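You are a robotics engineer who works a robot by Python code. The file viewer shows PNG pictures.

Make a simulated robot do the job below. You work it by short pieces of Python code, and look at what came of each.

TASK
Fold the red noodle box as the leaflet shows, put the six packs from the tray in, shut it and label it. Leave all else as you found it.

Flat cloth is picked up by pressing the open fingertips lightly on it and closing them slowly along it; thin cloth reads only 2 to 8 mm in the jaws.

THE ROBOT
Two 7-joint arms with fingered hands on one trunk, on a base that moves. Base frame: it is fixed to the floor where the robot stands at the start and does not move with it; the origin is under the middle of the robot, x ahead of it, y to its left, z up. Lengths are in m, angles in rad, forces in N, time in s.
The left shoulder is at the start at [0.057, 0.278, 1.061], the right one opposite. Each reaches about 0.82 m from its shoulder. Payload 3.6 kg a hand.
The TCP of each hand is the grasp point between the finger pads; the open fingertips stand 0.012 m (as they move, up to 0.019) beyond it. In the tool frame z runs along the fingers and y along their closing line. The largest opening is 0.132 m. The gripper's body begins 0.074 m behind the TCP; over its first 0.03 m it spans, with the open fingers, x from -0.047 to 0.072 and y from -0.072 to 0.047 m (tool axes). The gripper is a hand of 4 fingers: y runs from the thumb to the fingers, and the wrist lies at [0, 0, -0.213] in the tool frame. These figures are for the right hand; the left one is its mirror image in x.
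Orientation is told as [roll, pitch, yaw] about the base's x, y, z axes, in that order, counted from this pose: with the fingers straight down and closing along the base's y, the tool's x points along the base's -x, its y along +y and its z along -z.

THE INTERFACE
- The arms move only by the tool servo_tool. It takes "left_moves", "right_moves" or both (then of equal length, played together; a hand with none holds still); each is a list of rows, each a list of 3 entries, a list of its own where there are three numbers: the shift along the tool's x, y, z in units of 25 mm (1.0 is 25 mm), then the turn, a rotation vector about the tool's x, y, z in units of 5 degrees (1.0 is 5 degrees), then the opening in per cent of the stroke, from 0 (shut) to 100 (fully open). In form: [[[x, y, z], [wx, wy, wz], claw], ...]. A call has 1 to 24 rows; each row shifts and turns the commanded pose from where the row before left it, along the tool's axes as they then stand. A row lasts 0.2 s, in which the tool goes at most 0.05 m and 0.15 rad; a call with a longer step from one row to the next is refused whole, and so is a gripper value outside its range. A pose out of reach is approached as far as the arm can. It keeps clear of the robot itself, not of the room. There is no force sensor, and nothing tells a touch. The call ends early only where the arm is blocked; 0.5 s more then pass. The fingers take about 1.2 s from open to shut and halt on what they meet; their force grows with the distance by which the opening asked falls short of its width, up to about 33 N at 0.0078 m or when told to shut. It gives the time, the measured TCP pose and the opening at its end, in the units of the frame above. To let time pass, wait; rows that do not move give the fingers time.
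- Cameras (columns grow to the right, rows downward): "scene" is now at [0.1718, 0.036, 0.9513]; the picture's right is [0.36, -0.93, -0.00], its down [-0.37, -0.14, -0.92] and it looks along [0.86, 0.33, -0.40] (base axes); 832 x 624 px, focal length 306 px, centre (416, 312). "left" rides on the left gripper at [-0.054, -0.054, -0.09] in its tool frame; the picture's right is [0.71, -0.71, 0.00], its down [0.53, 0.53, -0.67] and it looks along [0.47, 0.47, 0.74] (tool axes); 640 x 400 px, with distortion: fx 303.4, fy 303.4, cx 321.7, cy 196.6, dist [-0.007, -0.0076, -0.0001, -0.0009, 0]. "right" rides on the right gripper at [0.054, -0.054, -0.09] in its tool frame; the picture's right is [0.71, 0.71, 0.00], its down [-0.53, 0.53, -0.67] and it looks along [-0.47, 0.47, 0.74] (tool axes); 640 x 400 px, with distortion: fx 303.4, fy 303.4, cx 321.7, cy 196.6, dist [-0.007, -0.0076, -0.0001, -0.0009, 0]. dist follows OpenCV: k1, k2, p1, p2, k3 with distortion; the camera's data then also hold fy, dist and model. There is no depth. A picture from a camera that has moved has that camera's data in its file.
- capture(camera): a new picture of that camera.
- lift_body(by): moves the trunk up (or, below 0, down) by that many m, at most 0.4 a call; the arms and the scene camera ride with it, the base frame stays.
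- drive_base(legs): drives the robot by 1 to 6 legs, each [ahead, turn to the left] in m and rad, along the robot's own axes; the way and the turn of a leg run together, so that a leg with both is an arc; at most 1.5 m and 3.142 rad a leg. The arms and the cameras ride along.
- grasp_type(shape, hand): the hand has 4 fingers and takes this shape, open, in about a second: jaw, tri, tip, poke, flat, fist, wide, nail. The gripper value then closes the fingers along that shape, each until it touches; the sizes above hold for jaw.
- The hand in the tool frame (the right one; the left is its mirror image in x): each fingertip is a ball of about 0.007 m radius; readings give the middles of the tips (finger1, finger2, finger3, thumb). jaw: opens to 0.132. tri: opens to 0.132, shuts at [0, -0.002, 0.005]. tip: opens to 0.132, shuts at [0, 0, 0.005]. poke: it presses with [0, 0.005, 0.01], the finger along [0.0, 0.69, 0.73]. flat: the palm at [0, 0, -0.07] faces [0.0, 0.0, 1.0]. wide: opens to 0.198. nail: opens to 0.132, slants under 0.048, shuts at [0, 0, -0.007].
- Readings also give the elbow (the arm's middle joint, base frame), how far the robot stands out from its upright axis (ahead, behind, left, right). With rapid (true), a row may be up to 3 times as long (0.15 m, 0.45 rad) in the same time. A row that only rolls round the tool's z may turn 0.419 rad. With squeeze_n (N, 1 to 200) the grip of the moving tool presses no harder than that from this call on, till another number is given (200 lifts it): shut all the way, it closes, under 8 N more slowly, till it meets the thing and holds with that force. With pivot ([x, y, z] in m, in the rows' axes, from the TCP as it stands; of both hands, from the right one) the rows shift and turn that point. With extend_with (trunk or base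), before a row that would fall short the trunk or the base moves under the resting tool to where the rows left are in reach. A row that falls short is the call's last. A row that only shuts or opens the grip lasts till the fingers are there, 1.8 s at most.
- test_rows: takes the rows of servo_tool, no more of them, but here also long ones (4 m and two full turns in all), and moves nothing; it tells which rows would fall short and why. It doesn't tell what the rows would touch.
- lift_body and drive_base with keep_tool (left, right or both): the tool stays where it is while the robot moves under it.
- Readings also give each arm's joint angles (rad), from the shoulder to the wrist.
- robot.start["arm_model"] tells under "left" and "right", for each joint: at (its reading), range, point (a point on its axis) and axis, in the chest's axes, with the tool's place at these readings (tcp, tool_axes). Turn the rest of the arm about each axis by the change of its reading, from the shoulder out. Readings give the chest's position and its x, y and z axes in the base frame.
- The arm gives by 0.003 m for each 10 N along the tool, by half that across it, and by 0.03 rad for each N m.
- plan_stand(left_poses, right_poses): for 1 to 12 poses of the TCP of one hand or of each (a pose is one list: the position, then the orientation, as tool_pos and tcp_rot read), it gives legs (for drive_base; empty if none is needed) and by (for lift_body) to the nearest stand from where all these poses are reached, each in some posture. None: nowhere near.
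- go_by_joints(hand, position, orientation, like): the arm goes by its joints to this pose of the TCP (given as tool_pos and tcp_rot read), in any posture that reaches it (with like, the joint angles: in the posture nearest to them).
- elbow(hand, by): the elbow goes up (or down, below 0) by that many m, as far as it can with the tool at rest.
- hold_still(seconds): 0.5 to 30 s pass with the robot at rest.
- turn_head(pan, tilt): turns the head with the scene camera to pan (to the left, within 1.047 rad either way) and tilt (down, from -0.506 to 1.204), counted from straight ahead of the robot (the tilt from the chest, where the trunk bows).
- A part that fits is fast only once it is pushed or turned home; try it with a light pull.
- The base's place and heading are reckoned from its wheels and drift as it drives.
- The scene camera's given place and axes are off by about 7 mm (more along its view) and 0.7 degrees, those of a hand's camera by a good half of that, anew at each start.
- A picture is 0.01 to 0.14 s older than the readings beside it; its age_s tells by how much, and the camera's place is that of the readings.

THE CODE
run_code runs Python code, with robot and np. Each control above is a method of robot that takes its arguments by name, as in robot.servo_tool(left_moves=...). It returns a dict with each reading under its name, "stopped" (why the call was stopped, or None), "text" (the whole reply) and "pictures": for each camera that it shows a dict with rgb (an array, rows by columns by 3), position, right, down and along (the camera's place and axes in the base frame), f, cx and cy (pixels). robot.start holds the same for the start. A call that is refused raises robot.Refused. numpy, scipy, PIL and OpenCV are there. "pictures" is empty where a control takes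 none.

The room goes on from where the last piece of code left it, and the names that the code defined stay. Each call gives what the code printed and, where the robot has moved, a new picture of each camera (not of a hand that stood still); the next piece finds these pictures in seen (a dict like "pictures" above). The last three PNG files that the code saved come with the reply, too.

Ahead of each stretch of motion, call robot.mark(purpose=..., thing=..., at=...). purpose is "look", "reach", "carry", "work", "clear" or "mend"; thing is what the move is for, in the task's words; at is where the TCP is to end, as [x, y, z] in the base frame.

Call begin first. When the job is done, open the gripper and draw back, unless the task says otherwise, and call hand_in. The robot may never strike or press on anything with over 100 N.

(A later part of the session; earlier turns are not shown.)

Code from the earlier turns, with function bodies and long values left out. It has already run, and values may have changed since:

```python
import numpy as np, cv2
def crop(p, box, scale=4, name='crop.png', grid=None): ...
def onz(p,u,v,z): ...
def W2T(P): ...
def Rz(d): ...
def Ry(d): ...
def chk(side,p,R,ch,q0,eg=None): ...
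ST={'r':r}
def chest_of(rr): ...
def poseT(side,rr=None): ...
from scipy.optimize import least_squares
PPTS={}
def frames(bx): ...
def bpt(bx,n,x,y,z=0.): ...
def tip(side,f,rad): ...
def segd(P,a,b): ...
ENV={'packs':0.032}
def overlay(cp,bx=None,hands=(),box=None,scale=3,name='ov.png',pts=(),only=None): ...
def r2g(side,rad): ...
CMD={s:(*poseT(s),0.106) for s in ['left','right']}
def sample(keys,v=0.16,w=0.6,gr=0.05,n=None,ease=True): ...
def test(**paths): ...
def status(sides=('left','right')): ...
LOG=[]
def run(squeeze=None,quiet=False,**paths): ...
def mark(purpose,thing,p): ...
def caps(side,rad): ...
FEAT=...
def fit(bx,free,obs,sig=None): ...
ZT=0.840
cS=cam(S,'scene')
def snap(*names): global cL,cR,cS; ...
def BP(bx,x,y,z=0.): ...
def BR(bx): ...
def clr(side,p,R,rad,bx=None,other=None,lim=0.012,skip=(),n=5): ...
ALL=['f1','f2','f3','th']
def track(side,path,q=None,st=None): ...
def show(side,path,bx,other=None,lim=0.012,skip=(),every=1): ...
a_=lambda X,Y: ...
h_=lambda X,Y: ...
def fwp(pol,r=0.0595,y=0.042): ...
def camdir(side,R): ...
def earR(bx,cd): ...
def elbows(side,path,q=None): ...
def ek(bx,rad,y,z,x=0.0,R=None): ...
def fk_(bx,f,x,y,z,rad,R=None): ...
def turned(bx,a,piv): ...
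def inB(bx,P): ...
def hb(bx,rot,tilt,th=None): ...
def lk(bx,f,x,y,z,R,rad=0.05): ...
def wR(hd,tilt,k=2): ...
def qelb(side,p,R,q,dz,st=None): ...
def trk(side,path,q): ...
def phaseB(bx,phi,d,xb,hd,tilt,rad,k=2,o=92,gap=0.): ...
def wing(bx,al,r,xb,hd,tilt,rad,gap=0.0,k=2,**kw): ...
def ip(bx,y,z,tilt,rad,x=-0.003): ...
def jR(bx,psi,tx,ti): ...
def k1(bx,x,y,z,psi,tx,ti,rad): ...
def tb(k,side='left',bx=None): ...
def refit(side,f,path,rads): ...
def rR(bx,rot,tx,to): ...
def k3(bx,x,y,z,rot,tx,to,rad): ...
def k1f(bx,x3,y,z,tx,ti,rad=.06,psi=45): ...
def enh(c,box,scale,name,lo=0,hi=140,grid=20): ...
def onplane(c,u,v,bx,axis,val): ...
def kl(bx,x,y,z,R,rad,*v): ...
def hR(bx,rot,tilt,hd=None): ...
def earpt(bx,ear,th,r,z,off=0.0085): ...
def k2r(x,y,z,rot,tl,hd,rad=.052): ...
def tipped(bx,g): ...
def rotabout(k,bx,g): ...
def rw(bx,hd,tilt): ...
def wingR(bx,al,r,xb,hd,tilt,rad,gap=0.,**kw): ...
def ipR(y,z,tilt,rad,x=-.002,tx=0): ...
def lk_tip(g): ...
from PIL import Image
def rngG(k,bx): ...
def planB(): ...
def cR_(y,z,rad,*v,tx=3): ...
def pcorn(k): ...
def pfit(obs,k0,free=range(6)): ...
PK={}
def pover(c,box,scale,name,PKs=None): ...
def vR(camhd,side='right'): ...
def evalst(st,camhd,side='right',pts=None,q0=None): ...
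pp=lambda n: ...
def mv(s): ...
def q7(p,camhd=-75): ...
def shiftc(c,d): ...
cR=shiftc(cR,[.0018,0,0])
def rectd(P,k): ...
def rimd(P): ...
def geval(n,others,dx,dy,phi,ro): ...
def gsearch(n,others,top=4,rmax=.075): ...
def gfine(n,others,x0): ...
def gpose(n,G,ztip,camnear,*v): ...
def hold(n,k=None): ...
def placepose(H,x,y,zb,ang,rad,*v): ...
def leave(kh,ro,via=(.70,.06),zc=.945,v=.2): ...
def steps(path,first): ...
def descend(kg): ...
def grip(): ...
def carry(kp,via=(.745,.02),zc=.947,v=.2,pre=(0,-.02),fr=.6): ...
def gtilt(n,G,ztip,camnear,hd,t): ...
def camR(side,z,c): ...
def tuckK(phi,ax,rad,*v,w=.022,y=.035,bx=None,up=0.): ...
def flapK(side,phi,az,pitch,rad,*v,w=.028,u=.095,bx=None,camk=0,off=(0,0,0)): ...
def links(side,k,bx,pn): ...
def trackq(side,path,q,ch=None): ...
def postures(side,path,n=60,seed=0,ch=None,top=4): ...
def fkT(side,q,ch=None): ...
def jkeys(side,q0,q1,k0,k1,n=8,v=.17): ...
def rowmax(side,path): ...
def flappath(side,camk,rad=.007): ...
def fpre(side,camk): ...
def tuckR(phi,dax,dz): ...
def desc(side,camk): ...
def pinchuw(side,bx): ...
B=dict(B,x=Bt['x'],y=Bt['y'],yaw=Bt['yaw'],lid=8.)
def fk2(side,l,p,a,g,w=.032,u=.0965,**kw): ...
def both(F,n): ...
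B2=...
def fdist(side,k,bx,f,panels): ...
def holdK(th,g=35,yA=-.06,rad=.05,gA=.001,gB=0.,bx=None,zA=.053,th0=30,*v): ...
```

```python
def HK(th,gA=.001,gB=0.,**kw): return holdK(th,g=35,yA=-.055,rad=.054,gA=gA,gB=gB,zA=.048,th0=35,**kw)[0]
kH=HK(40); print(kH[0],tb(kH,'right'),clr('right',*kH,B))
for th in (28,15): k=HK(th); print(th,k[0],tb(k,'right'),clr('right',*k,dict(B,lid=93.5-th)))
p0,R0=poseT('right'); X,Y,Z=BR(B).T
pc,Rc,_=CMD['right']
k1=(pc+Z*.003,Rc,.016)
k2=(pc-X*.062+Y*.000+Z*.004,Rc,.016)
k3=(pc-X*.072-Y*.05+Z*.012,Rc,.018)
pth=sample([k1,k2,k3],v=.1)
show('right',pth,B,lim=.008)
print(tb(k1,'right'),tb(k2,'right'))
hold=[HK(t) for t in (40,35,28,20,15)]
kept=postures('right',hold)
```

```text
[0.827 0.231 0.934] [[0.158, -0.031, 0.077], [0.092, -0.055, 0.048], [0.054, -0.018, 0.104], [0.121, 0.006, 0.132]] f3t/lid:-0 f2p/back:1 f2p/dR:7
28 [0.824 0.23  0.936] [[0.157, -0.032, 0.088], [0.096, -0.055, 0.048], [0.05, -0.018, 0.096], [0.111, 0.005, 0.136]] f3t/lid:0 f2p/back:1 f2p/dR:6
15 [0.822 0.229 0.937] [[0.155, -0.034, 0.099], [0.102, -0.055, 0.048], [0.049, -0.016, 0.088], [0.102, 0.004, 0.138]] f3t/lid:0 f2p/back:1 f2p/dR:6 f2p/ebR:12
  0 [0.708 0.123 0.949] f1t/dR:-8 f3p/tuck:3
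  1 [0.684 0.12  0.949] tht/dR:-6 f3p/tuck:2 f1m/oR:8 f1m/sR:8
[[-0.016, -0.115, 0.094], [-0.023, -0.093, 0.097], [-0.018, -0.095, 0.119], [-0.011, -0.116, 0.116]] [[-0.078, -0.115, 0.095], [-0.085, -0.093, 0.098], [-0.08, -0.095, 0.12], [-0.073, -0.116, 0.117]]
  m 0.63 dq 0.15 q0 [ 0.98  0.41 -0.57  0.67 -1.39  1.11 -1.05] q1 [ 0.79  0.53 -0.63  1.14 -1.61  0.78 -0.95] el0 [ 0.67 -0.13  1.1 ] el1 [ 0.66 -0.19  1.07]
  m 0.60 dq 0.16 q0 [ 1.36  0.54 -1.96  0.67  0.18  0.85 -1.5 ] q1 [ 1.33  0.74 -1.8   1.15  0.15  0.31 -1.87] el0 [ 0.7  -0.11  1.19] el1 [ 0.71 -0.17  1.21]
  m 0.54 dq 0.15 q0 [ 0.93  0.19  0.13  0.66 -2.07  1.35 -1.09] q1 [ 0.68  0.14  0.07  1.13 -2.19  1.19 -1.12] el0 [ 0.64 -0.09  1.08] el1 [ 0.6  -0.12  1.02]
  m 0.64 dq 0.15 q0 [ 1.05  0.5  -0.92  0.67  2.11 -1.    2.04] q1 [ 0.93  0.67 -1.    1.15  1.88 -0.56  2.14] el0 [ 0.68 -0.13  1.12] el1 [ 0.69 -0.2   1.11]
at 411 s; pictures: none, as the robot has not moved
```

```python
k1=(pc+Z*.003-Y*.003,Rc,.016)
k2=(pc-X*.060-Y*.004+Z*.004,Rc,.016,.12)
k3=(pc-X*.066-Y*.055+Z*.015,Rc,.02)
q=np.array(ST['r']['right_joint angles'])
pth=sample([k1,k2,k3],v=.15)
q3=track('right',pth)
kP=(kH[0]+X*.015-Y*.035+Z*.03,kH[1],.054)
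ch=chest_of(ST['r'])
qP,e,el,d=chk('right',kP[0],kP[1],ch,np.array([1.36,.54,-1.96,.67,.18,.85,-1.5])); print(qP.round(2),e,el,d)
jk=jkeys('right',q3,qP,k3,kP,n=12)
for k in jk: print(inB(B,k[0]).round(3),k[0].round(3),(BR(B).T@k[1][:,2]).round(2),clr('right',*k[:3],B,lim=.03))
```

```text
right rows 6 elbow y -0.146..-0.111 z min 1.17 margin 0.03 (joint 6 row 5) err 0.0002 q end [ 1.32  0.63 -2.24  2.26 -0.32 -1.98  0.15] max dq 0.08
[ 1.4   0.64 -1.98  0.73  0.17  0.91 -1.49] 0.00013037871627992576 [ 0.707 -0.134  1.215] 0.5817027925359373
[[-0.065 -0.137  0.086]] [0.689 0.083 0.927] [ 0.89  0.37 -0.28] f2t/sR:-10 f2t/oR:-10 f2t/efR:-5 f2t/front:-5 f2t/iR:-3
[[-0.04  -0.117  0.055]] [0.707 0.109 0.896] [ 0.83  0.41 -0.37] f2m/front:-7 tht/oR:-4 tht/sR:-4 f2m/iR:-2 f2m/efR:-1
[[-0.016 -0.101  0.03 ]] [0.727 0.13  0.871] [ 0.77  0.44 -0.46] f2p/front:-9 tht/iR:-9 thm/sR:-8 f2t/base:-8 f2t/table:-6
[[ 0.008 -0.088  0.01 ]] [0.747 0.148 0.851] [ 0.7   0.46 -0.54] f2m/table:-20 palm/oR:-17 palm/sR:-17 palm/iR:-14 palm/efR:-12
[[ 0.03  -0.079 -0.003]] [0.766 0.164 0.838] [ 0.63  0.49 -0.61] palm/oR:-25 f2p/table:-22 palm/sR:-20 palm/efR:-20 palm/iR:-18
[[ 0.051 -0.071 -0.009]] [0.784 0.176 0.832] [ 0.54  0.52 -0.67] palm/oR:-29 palm/sR:-24 palm/iR:-23 palm/efR:-22 f1t/table:-21
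[[ 0.069 -0.064 -0.007]] [0.8   0.187 0.834] [ 0.45  0.55 -0.7 ] palm/oR:-30 palm/sR:-29 palm/ebR:-27 palm/iR:-26 f1t/table:-21
[[ 0.086 -0.059  0.004]] [0.815 0.196 0.845] [ 0.35  0.6  -0.72] palm/sR:-23 palm/iR:-23 palm/oR:-23 palm/ebR:-20 f2m/table:-20
[[ 0.099 -0.056  0.023]] [0.827 0.203 0.864] [ 0.25  0.65 -0.72] f2t/table:-18 palm/lid:-16 palm/dR:-12 palm/oR:-11 palm/sR:-11
[[ 0.11  -0.055  0.049]] [0.837 0.206 0.89 ] [ 0.15  0.71 -0.69] f2p/oR:-10 f2m/back:-9 f3p/lid:-8 f2p/ebR:-8 f2p/iR:-7
[[ 0.118 -0.057  0.083]] [0.845 0.206 0.924] [ 0.05  0.77 -0.64] f3t/lid:3 f2m/back:3 f2m/ebR:3 f2p/oR:5 f2p/sR:8
[[ 0.122 -0.064  0.123]] [0.851 0.201 0.964] [-0.05  0.82 -0.57] wristb/leaflet:-1 f2t/lid:18 f2t/back:18 f2t/dR:19 f2t/ebR:22
at 411 s; pictures: none, as the robot has not moved
```

```python
def HK(th,gA=.001,gB=0.,**kw): return holdK(th,g=35,yA=-.055,rad=.054,gA=gA,gB=gB,zA=.048,th0=40,**kw)[0]
kH=HK(40); print(kH[0],tb(kH,'right'),clr('right',*kH,B,lim=.03))
for th in (28,15): k=HK(th); print(th,k[0],tb(k,'right'),clr('right',*k,dict(B,lid=93.5-th)))
kP=(kH[0]+X*.012-Y*.015+Z*.028,kH[1],.054)
def bk(x,y,z,zd,cd,rad,*v,side='right'): return (BP(B,x,y,z),camR(side,BR(B)@np.array(zd,float),BR(B)@np.array(cd,float)),rad,*v)
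print(inB(B,k3[0]),inB(B,kP[0]),BR(B).T@kP[1][:,2],BR(B).T@kP[1]@[1,-1,0]/2**.5)
for nm,(ka,kb) in {'up':(bk(-.03,-.20,.15,(.75,.6,-.2),(.5,-.8,.2),.03),bk(.07,-.13,.17,(.35,.9,-.25),(.8,-.2,.4),.048)),
  'down':(bk(-.03,-.20,.14,(.75,.45,-.45),(.5,-.8,.1),.03),bk(.07,-.13,.165,(.35,.6,-.7),(.9,-.1,.4),.048)),
  'thru':(bk(-.03,-.20,.14,(.75,.55,-.35),(.5,-.8,.1),.03),bk(.07,-.13,.165,(.4,.7,-.55),(.9,-.1,.4),.048))}.items():
    pth=sample([CMD['right'],k1,k2,k3,ka,kb,kP,kH],v=.16,w=.6)
    r=trackq('right',pth,np.array(ST['r']['right_joint angles']))
    print(nm,len(pth))
    if r is None: print('fail'); continue
    print(r[0][::2].round(2)); print(r[2:]); show('right',pth[6:],B,lim=.015)
```

```text
[0.829 0.231 0.935] [[0.16, -0.033, 0.079], [0.094, -0.055, 0.048], [0.056, -0.017, 0.102], [0.123, 0.005, 0.133]] f3t/lid:-0 f2p/back:1 f2p/dR:7 f2p/ebR:13 f2p/sR:16
28 [0.826 0.23  0.936] [[0.159, -0.035, 0.09], [0.098, -0.055, 0.048], [0.052, -0.016, 0.095], [0.113, 0.004, 0.137]] f3t/lid:0 f2p/back:1 f2p/dR:6
15 [0.824 0.229 0.937] [[0.156, -0.037, 0.101], [0.104, -0.055, 0.048], [0.052, -0.015, 0.086], [0.104, 0.003, 0.139]] f3t/lid:0 f2p/back:1 f2p/dR:5 f2p/ebR:12
[[-0.088 -0.161  0.12 ]] [[ 0.12  -0.044  0.122]] [ 0.     0.819 -0.574] [0.869 0.283 0.405]
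up 22
[[ 1.36  0.59 -2.14  2.   -0.21 -1.72  0.16]
 [ 1.34  0.54 -2.14  2.07 -0.22 -1.84  0.14]
 [ 1.32  0.57 -2.2   2.2  -0.28 -1.96  0.14]
 [ 1.41  0.69 -2.37  2.3  -0.41 -1.89  0.14]
 [ 1.54  0.85 -2.54  2.29 -0.61 -1.64  0.08]
 [ 1.59  1.05 -2.54  2.19 -0.85 -1.28  0.01]
 [ 1.66  1.06 -2.54  1.99 -1.07 -1.03  0.14]
 [ 1.69  0.96 -2.53  1.74 -1.33 -0.89  0.37]
 [ 1.71  0.83 -2.54  1.47 -1.64 -0.8   0.7 ]
 [ 1.66  0.64 -2.54  1.1  -2.02 -0.8   1.13]
 [ 1.55  0.47 -2.54  0.76 -2.26 -0.89  1.38]]
(np.float64(0.029999999999999805), np.float64(0.23325103939349934))
  14 [0.839 0.226 0.949] f2t/back:10 f2t/lid:10 f2p/dR:14
  15 [0.829 0.231 0.935] f3t/lid:-0 f2p/back:1 f2p/dR:7 f2p/ebR:13
down 24
[[ 1.36  0.59 -2.14  2.   -0.21 -1.72  0.16]
 [ 1.34  0.54 -2.14  2.07 -0.22 -1.84  0.14]
 [ 1.32  0.57 -2.19  2.2  -0.27 -1.96  0.14]
 [ 1.43  0.73 -2.33  2.33 -0.32 -1.82  0.13]
 [ 1.65  0.9  -2.48  2.35 -0.32 -1.43  0.09]
 [ 1.78  1.02 -2.54  2.28 -0.38 -1.07 -0.04]
 [ 1.85  1.07 -2.54  2.17 -0.44 -0.76 -0.15]
 [ 1.91  1.03 -2.53  2.01 -0.53 -0.48 -0.17]
 [ 1.89  0.99 -2.43  1.82 -0.67 -0.19 -0.17]
 [ 1.54  1.05 -1.9   1.58 -0.88  0.21 -0.33]
 [ 1.22  0.85 -1.41  1.16 -0.76  0.59 -0.82]
 [ 1.15  0.61 -1.26  0.77 -0.69  0.84 -1.14]]
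(np.float64(0.029999999999999805), np.float64(0.3844505202015789))
  16 [0.839 0.226 0.949] f2t/back:10 f2t/lid:10 f2p/dR:14
  17 [0.829 0.231 0.935] f3t/lid:-0 f2p/back:1 f2p/dR:7 f2p/ebR:13
thru 22
[[ 1.36  0.59 -2.14  2.   -0.21 -1.72  0.16]
 [ 1.34  0.54 -2.14  2.08 -0.22 -1.85  0.13]
 [ 1.32  0.58 -2.2   2.21 -0.28 -1.97  0.15]
 [ 1.44  0.74 -2.38  2.32 -0.39 -1.8   0.15]
 [ 1.63  0.94 -2.54  2.3  -0.53 -1.39  0.12]
 [ 1.71  1.07 -2.54  2.21 -0.65 -1.04  0.  ]
 [ 1.8   1.07 -2.54  2.07 -0.75 -0.76 -0.02]
 [ 1.84  1.01 -2.5   1.89 -0.91 -0.51  0.05]
 [ 1.7   1.01 -2.24  1.65 -1.64 -0.22  0.55]
 [ 1.72  0.67 -2.51  1.2  -2.1  -0.64  1.18]
 [ 1.55  0.47 -2.54  0.76 -2.26 -0.89  1.38]]
(np.float64(0.029999999999999805), np.float64(0.58092881685046))
  14 [0.839 0.226 0.949] f2t/back:10 f2t/lid:10 f2p/dR:15
  15 [0.829 0.231 0.935] f3t/lid:-0 f2p/back:1 f2p/dR:7 f2p/ebR:13
at 411 s; pictures: none, as the robot has not moved
```

```python
k1=(pc+Z*.003-Y*.003,Rc,.016)
k2=(pc-X*.056-Y*.003+Z*.004,Rc,.016,.12)
k3=(pc-X*.062-Y*.052+Z*.014,Rz(4)@Rc,.019)
ka,kb=bk(-.025,-.195,.15,(.75,.6,-.2),(.5,-.8,.2),.03),bk(.07,-.135,.165,(.35,.9,-.28),(.8,-.2,.4),.048)
p_open=[k1,k1]
p_go=sample([k1,k2,k3,ka,kb,kP],v=.16,w=.6)
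pr=p_open+p_go
show('right',pr,B,lim=.012)
print(len(pr),rowmax('right',pr)); print(test(right=pr)[:300])
q=track('right',pr); track('right',[kH]+[HK(t) for t in (35,28,20,15)],q)
print([ (k[0]-.213*k[1][:,2]).round(3).tolist() for k in pr[::3]])
```

```text
0 [0.723 0.121 0.949] f1t/dR:-1 f3p/tuck:3 f1t/oR:10 f1t/sR:10
  1 [0.723 0.121 0.949] f1t/dR:-1 f3p/tuck:3 f1t/oR:10 f1t/sR:10
  2 [0.705 0.12  0.949] f1t/dR:-5 f3p/tuck:3 f1t/oR:9 f1t/sR:9 f1t/iR:10
  3 [0.68  0.115 0.949] tht/dR:1 f3p/tuck:3 f1t/sR:9 f1t/oR:9 f1t/iR:10
  4 [0.669 0.106 0.95 ] f3m/tuck:11
21 (np.float64(0.034), np.float64(0.118))
every row is in reach
right fingertips at the last pose, as now bent (base frame): [[0.88, 0.028, 0.958], [0.87, 0.024, 0.951], [0.863, 0.03, 0.962], [0.874, 0.032, 0.965]]
right rows 21 elbow y -0.249..-0.090 z min 1.17 margin 0.03 (joint 3 row 8) err 0.0002 q end [ 1.57  0.5  -2.54  0.79 -2.28 -0.9   1.39] max dq 0.22
right rows 5 elbow y -0.137..-0.082 z min 1.23 margin 0.05 (joint 3 row 0) err 0.0001 q end [ 1.5   0.67 -2.17  1.19 -2.07 -0.38  0.6 ] max dq 0.25
[[0.549, 0.005, 0.99], [0.506, -0.001, 0.99], [0.517, -0.079, 1.003], [0.603, -0.126, 1.031], [0.7, -0.13, 1.048], [0.793, -0.085, 1.065], [0.863, -0.002, 1.086]]
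at 411 s; pictures: scene
```

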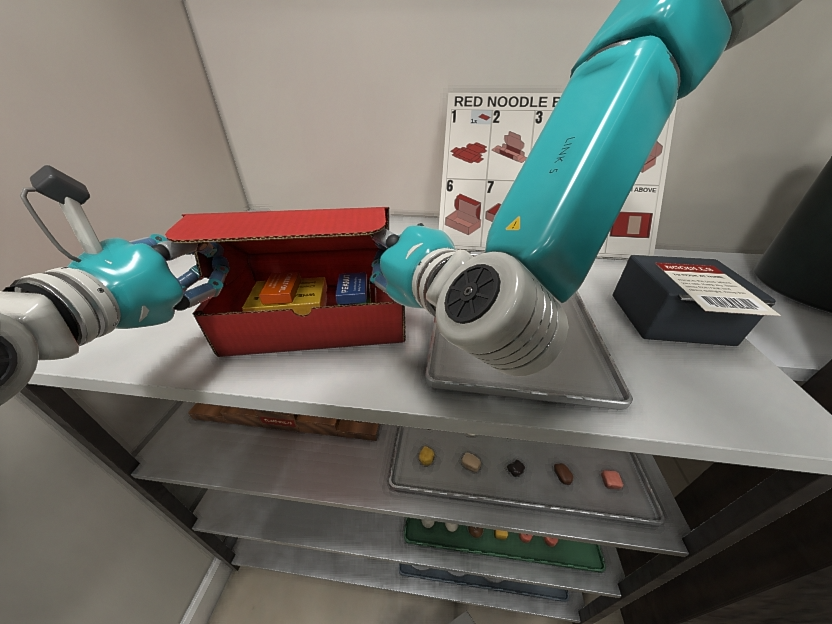

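```python
mark('reach','lid hinge of the red noodle box',kP[0])
run(right=pr); status(['left'])
```

```text
STOPPED stopped in row 9 (right hand): the arm was blocked; the commanded pose is now the measured one
right p [0.686 0.074 0.968] dev mm [-158.9 -145.6    5.8] rot dev deg [ 33.78  23.8  -74.08] open 0.0302 elbow [ 0.718 -0.197  1.185] q [ 1.26  0.79 -2.12  2.28 -0.49 -1.75 -0.1 ]
left p [0.673 0.3   0.951] dev mm [  1.2 -31.1   5. ] rot dev deg [-0.96 -1.06 -2.1 ] open 0.0055 elbow [0.179 0.349 0.954] q [ 0.36  0.22 -0.56  1.63  0.48 -0.39  2.4 ]
at 413 s; pictures: scene, right, left
```

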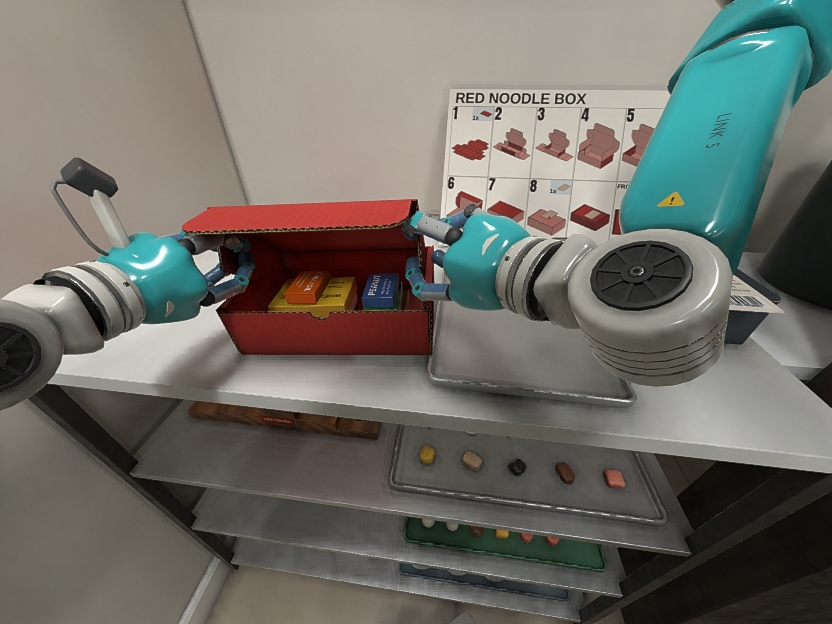

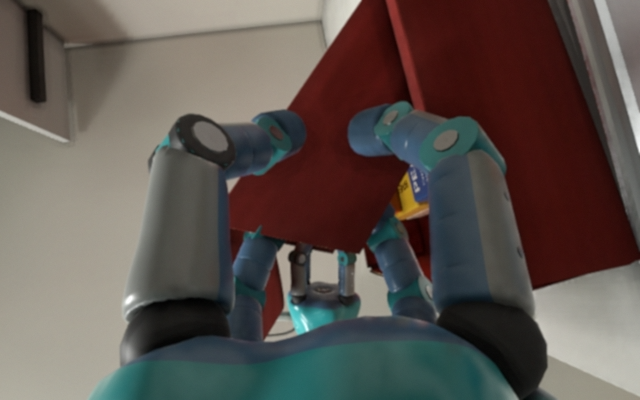

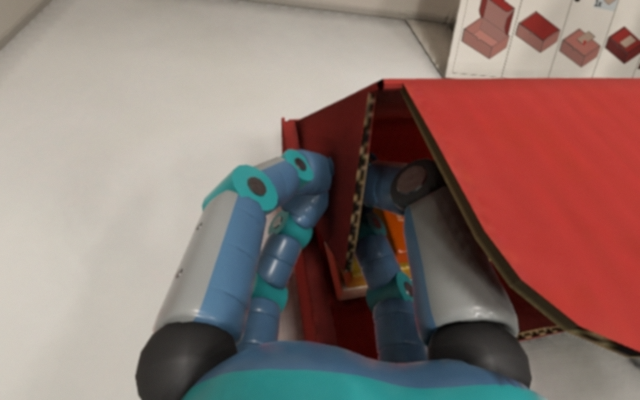

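```python
print(ST['r']['text'])
snap()
crop(cS,(160,180,500,400),4,'a.png',10)
Image.fromarray(cL['rgb']).resize((1280,800),Image.LANCZOS).save('l.png'); Image.fromarray(cR['rgb']).resize((1280,800),Image.LANCZOS).save('r.png')
print(LOG[-2]['chest position'],LOG[-1]['chest position'])
```

```text
clock: 413.3
left_tool_pos: [0.7231, 0.1428, 0.9509]
left_tcp_rot: [-1.359, -0.624, 1.071]
left_opening: 0.0055
left_shape: wide
left_fingertips: [[-0.0061, 0.0002, 0.0046], [-0.0008, 0.0067, 0.0042], [0.0088, 0.0005, 0.0048], [0.0, -0.0104, 0.0054]]
left_joint angles: [0.365, 0.215, -0.564, 1.628, 0.485, -0.393, 2.402]
left_elbow: [0.2522, 0.3003, 0.9538]
right_tool_pos: [0.6849, -0.0808, 0.9683]
right_tcp_rot: [-1.288, -0.823, 1.848]
right_opening: 0.0302
right_shape: wide
right_fingertips: [[0.0211, -0.0005, 0.0054], [0.0009, 0.0225, 0.0033], [-0.0221, -0.0005, 0.0037], [0.0006, -0.0209, 0.0052]]
right_joint angles: [1.262, 0.789, -2.117, 2.279, -0.487, -1.747, -0.098]
right_elbow: [0.656, -0.3521, 1.185]
right joints allow a turn about the tool's z of: [5.411, -3.491]
trunk travel left (down, up): [-0.511, 0.164]
robot x, y, heading: [0.214, -0.0585, 0.354]
stands out: [0.564, 0.255, 0.395, 0.502]
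chest position: [0.2197, -0.0556, 1.2324]
chest axes: [[0.937, 0.3493, -0.0097], [-0.3493, 0.937, -0.0007], [0.0088, 0.004, 1.0]]
head pan, tilt: [-0.45, 0.649]
stopped in row 9 (right hand): the arm was blocked; the commanded pose is now the measured one
[0.2158, -0.0567, 1.2359] [0.2197, -0.0556, 1.2324]
at 413 s; pictures: a.png, l.png, r.png
```

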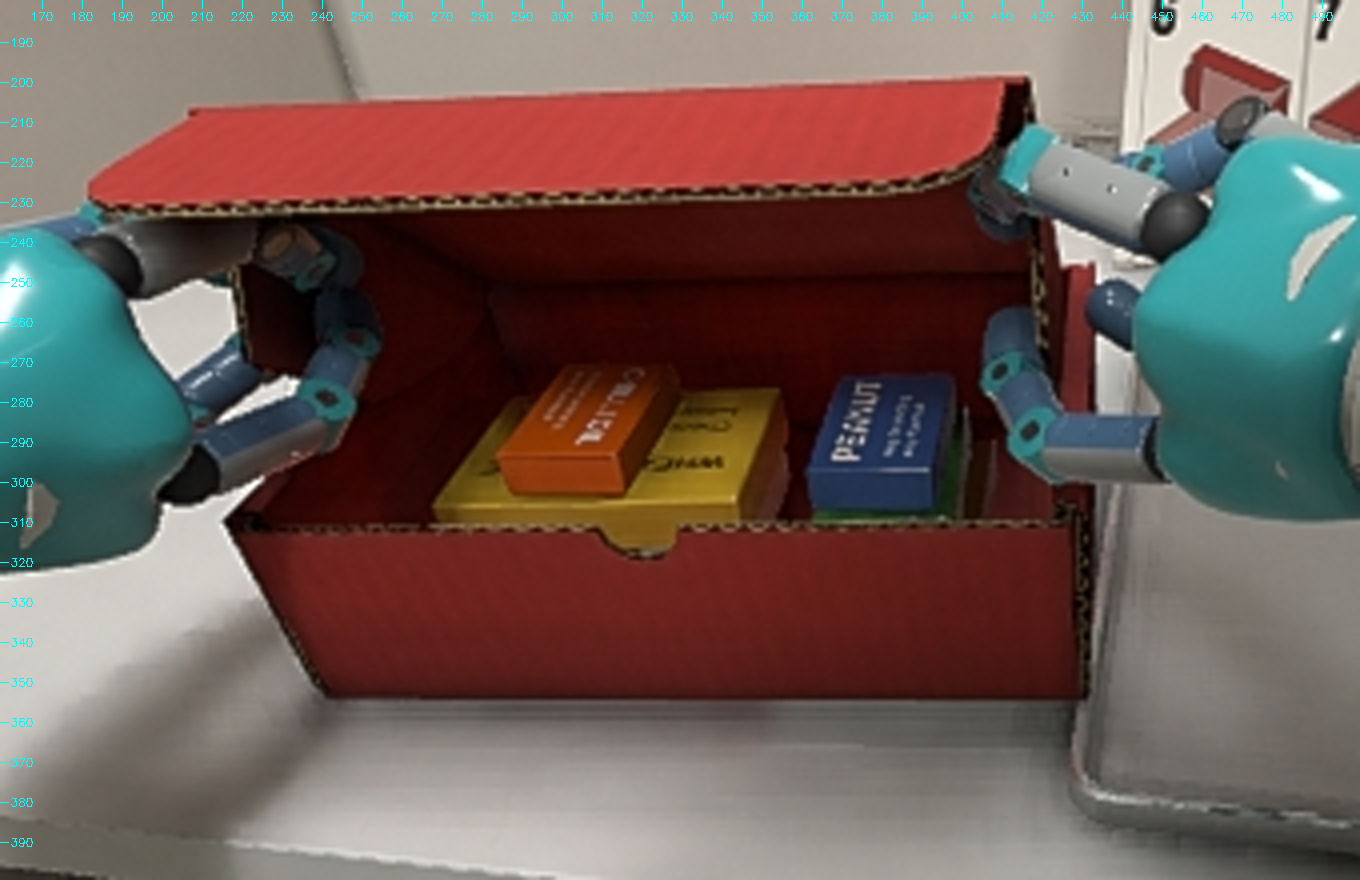

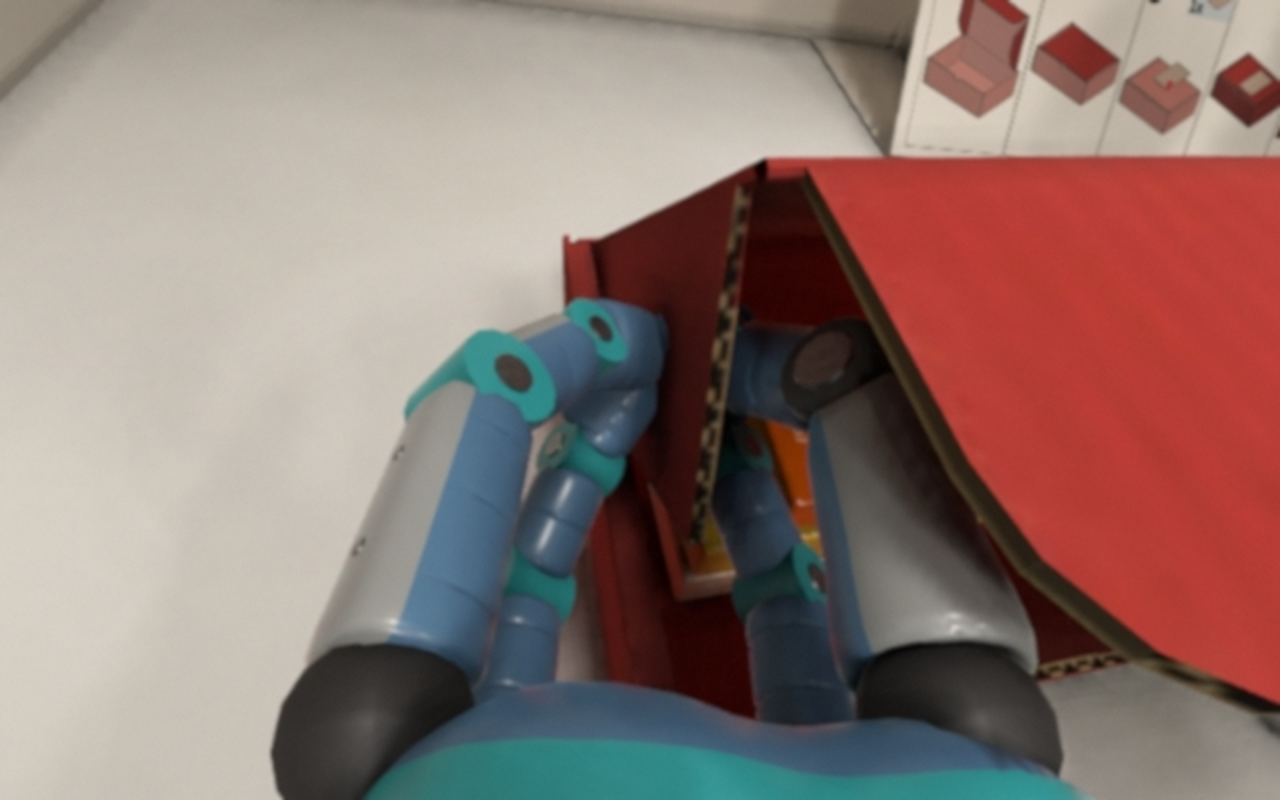

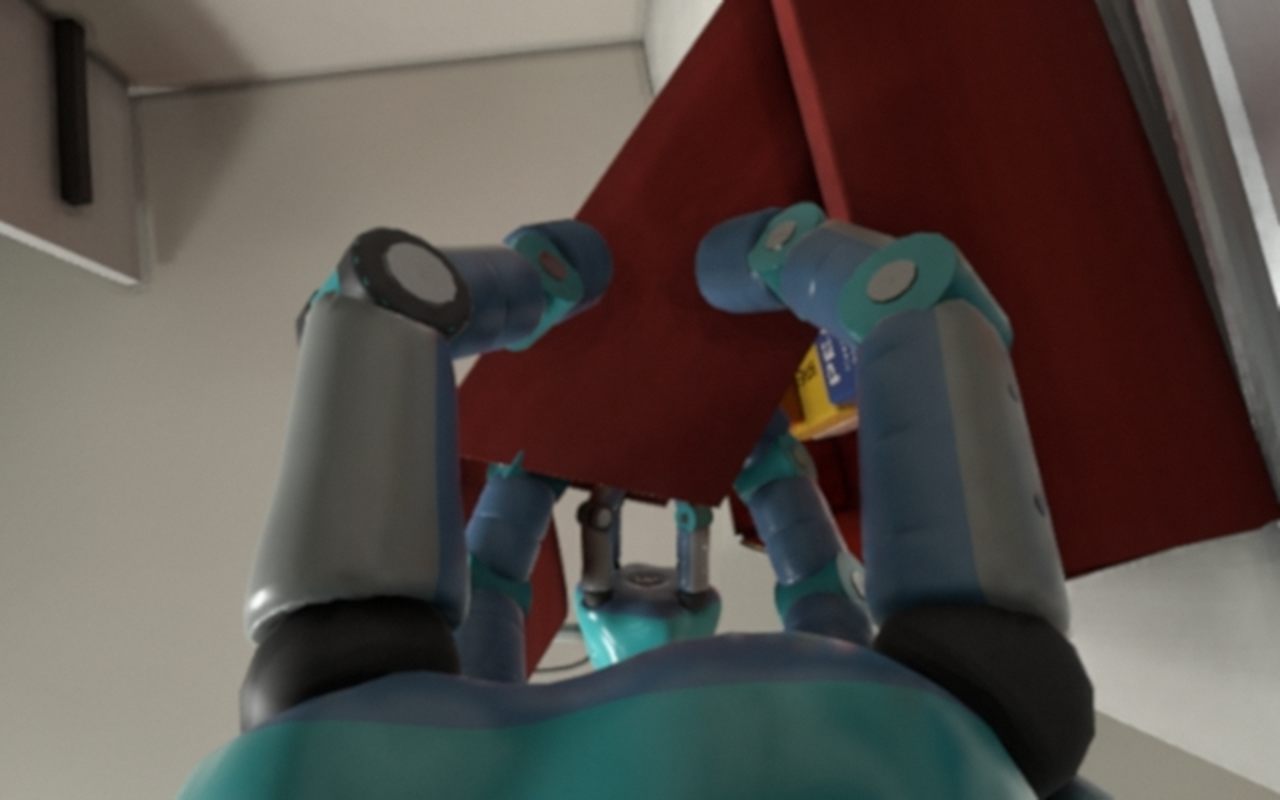

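```python
B3=fit(dict(B,y=.2,yaw=8,roll=0,pitch=0,dz=0),['x','y','yaw','lid','roll','pitch','dz'],[(cS,{'lTL':(207,207.3),'lTR':(416.5,199),'fTL':(216.5,310.8),'fTR':(429,310),'bFL':(241.5,353.3),'bFR':(431.5,354),'nL':(309,311.5),'nR':(329,311.5),'oRb':(432.5,246)}),(cL,{'oLb':(282.5,118.5),'lTL':(382,82)})])
import re
def aim(side):
    g=r2g(side,CMD[side][2])
    t=robot.test_rows(**{side+'_moves':[[[0,0,0],[0,0,0],g]]})['text']
    T=np.array(eval(re.search(r'\[\[.*\]\]',t).group(0)))
    p,R=poseT(side); M=np.array([p+R@np.array(f) for f in ST['r'][side+'_fingertips']])
    return (W2T(T.mean(0))-M.mean(0))*1000
for s in ('left','right'): print(s,'aim - measured mm',aim(s).round(1),poseT(s)[0])
print(LOG[-2]['left_fingertips'])
overlay(cS,B3,box=(160,180,500,400),scale=4,name='a.png')
for n in('bFL','bFR','bBL','bBR'): print(n,bpt(B3,*FEAT[n]).round(3))
print(tb((*poseT('right'),.021),'right',B3))
```

```text
{'x': 0.7026, 'y': 0.1847, 'yaw': 4.553, 'back': 86.5, 'lid': 52.7584, 'front': 86.5, 'ebL': 90, 'efL': 90, 'oL': 90, 'sL': 82, 'iL': 97, 'ebR': 90, 'efR': 90, 'oR': 87.8773, 'sR': 82, 'iR': 97, 'tuck': 44, 'dL': 92, 'dR': 88, 'roll': -3.3225, 'pitch': -0.413, 'dz': 0.0083} res [ 0.3  1.7 -0.1  0.9 -0.2  2.3 -1.5 -0.8 -0.2  2.4 -1.7  0.1  0.3 -0.1  0.4 -0.5 -0.1 -1.7  0.6 -0.   0.1 -0.4]
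left aim - measured mm [ 0.2  4.9 -0.9] [0.673 0.3   0.951]
right aim - measured mm [ 1.5 -4.   0.2] [0.686 0.074 0.968]
[[-0.0082, 0.0006, 0.004], [0.0, 0.0096, 0.0048], [0.0088, 0.0005, 0.0048], [-0.0003, -0.0088, 0.0045]]
bFL [0.615 0.294 0.842]
bFR [0.634 0.063 0.855]
bBL [0.771 0.307 0.843]
bBR [0.789 0.075 0.857]
[[-0.016, -0.119, 0.103], [-0.033, -0.095, 0.104], [-0.028, -0.093, 0.133], [-0.01, -0.117, 0.132]]
at 413 s; pictures: scene, a.png
```

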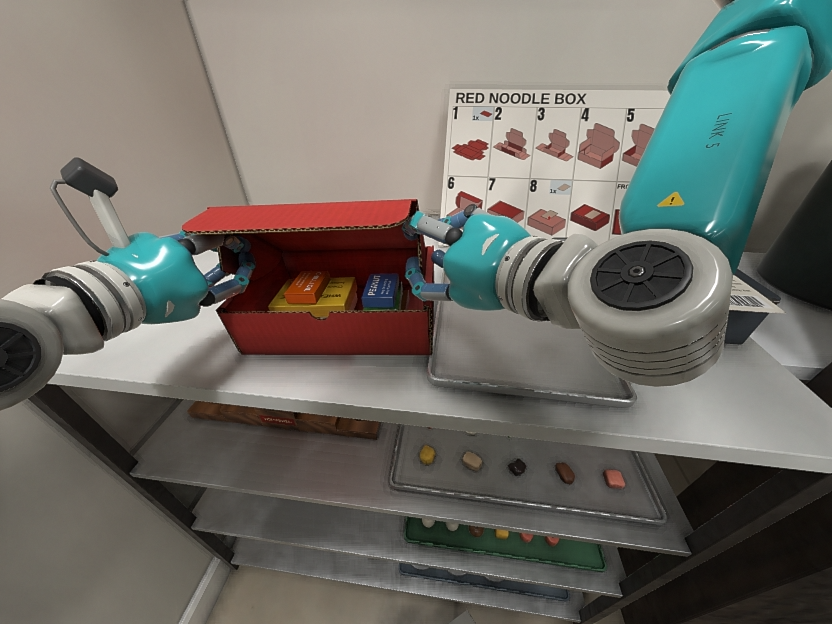

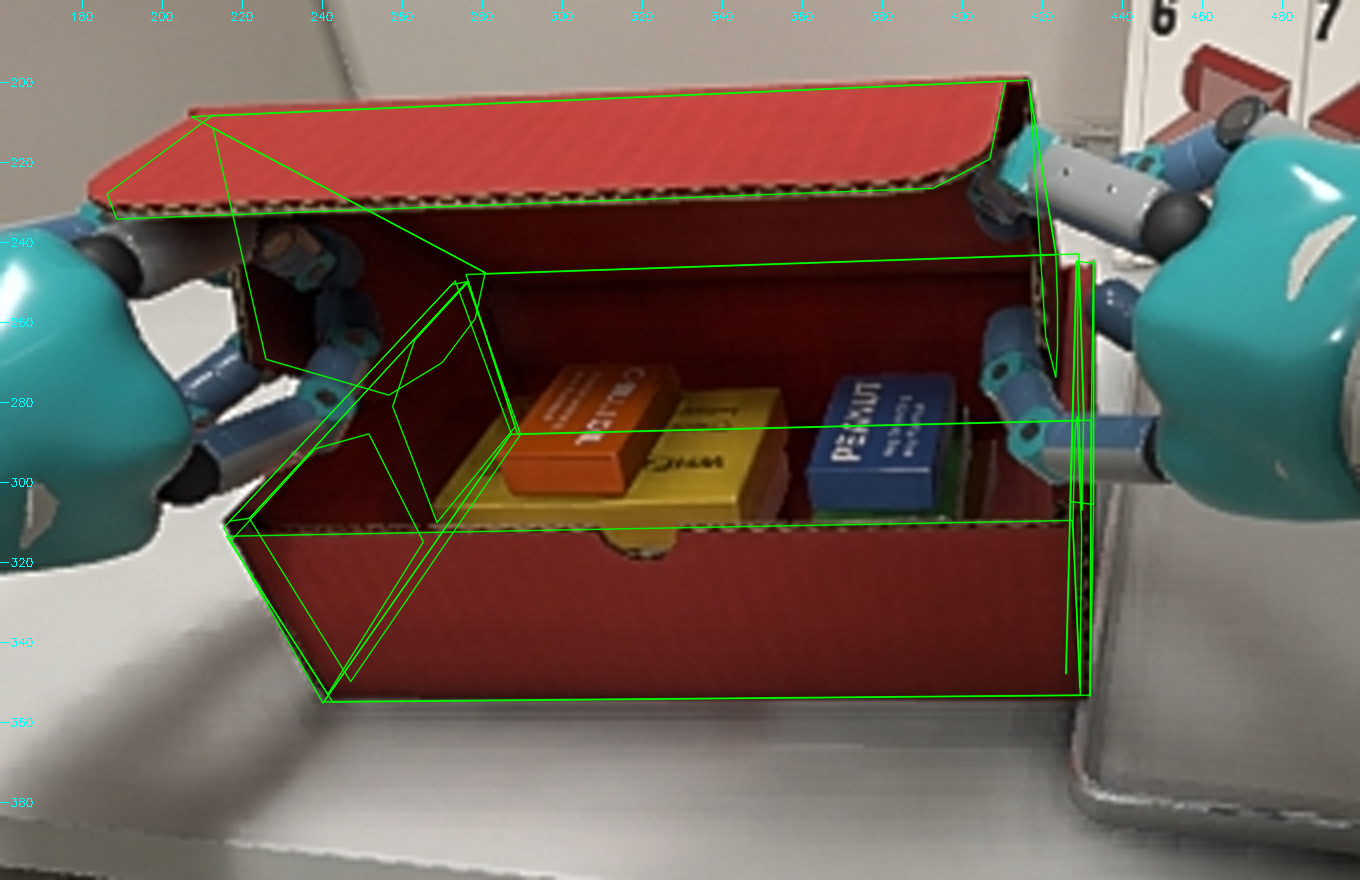

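```python
for s,off in (('left',[.0002,.0049,-.0009]),('right',[.0015,-.004,.0002])):
    p,R=poseT(s); CMD[s]=(p+off,R,.007 if s=='left' else CMD[s][2])
print(CMD['right'][2],r2g('right',CMD['right'][2]),r2g('right',.021),r2g('left',.007))
pL,RL,_=CMD['left']; pR,RR,_=CMD['right']
CMD['right']=(pR,RR,.021)
lk=[CMD['left'],(pL+[0,.018,0],Rz(2)@RL,.007),(pL+[0,.029,0],Rz(4)@RL,.007)]
rk=[CMD['right'],(pR+[0,.021,-.002],RR,.021),(pR+[0,.039,-.013],RR,.021)]
pl=sample(lk,n=5); pr=sample(rk,n=5)
Bt=dict(B3,y=B3['y']+.033+.006,roll=0,pitch=0,dz=0,dL=93)
print(pinchuw('left',B3))
print(clr('left',*pl[-1],Bt,skip=('dL',)),'|',clr('right',*pr[-1],Bt))
print(np.degrees(np.arctan2(pl[-1][1][1,2],pl[-1][1][0,2])),np.degrees(np.arctan2(RR[1,2],RR[0,2])))
print(test(left=pl,right=pr)[:40])
```

```text
0.054 47.474747474747474 14.141414141414144 0.0
[ 0.097  0.033 -0.004]
thp/tuck:5 | f3p/tuck:-1 f2t/dR:-0 tht/lid:10
-4.612547477861592 40.77273011532764
every row is in reach
left fingertips at
at 413 s; pictures: scene
```

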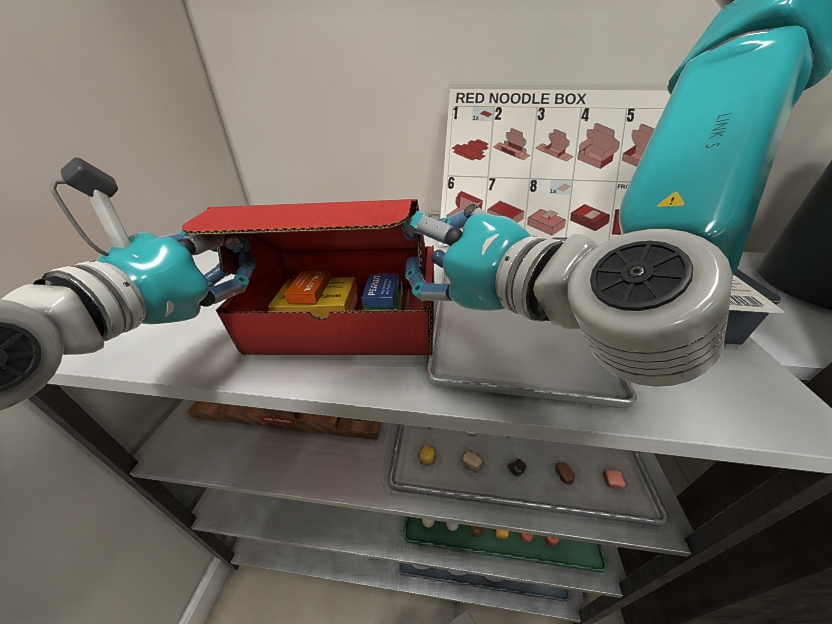

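```python
print([round(float(k[2]),4) for k in p_go[:8]])
rk=[CMD['right'],(pR+[0,.021,-.002],RR,.021),(pR+[0,.039,-.015],RR,.021)]
pr=sample(rk,n=5)
mark('mend','red noodle box',pr[-1][0])
run(left=pl,right=pr); print(ST['r']['right_fingertips'],ST['r']['left_fingertips'])
```

```text
[0.016, 0.016, 0.016, 0.0179, 0.0202, 0.023, 0.0259, 0.0287]
left p [0.673 0.332 0.951] dev mm [-0.1 -2.6  0.9] rot dev deg [ 0.97 -0.11  0.42] open 0.0055 elbow [0.176 0.345 0.95 ] q [ 0.35  0.2  -0.5   1.62  0.44 -0.4   2.4 ]
right p [0.686 0.109 0.954] dev mm [-0.8  0.5  0.3] rot dev deg [ 0.28 -0.03  0.23] open 0.0266 elbow [ 0.708 -0.181  1.161] q [ 1.21  0.72 -2.01  2.16 -0.46 -1.68 -0.14]
[[0.0197, -0.0004, 0.0049], [0.0007, 0.0188, 0.0053], [-0.0172, -0.0005, 0.0037], [0.0004, -0.0212, 0.0058]] [[-0.0046, -0.0008, 0.0044], [-0.0001, 0.0081, 0.0031], [0.0089, 0.0001, 0.0046], [0.0, -0.0104, 0.0054]]
at 415 s; pictures: scene, right, left
```

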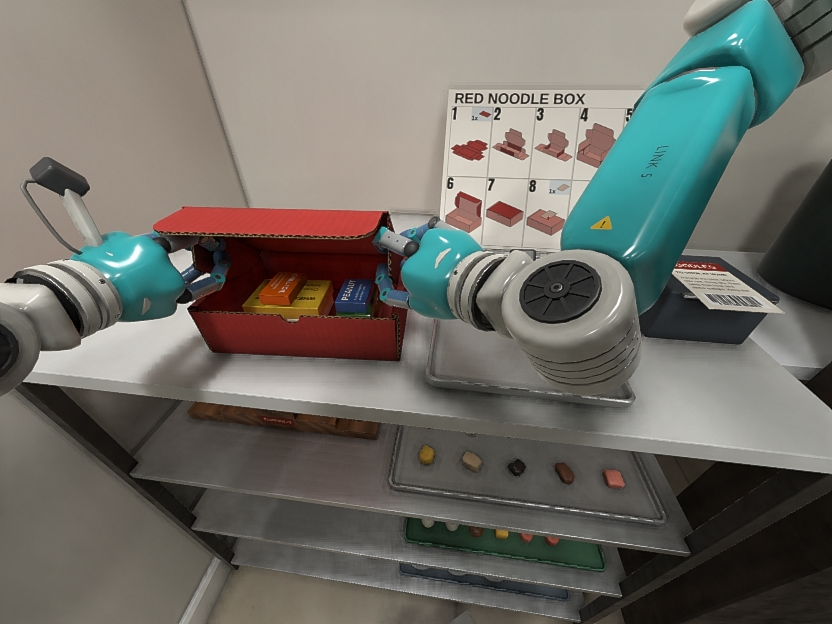

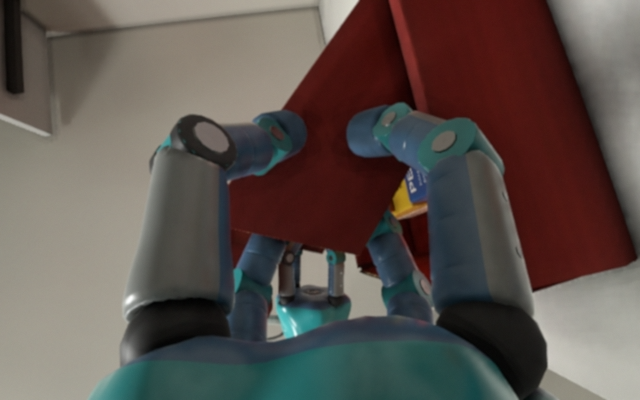

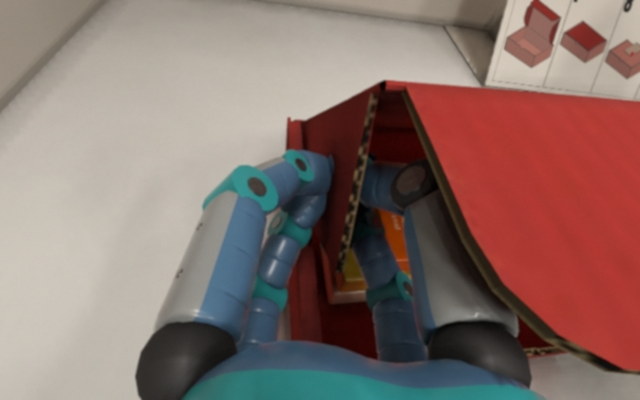

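```python
snap()
crop(cS,(140,190,480,400),4,'a.png',10)
crop(cL,(220,50,520,380),3,'l.png',20); crop(cR,(140,0,640,400),3,'r.png',20)
```

```text
at 415 s; pictures: a.png, l.png, r.png
```

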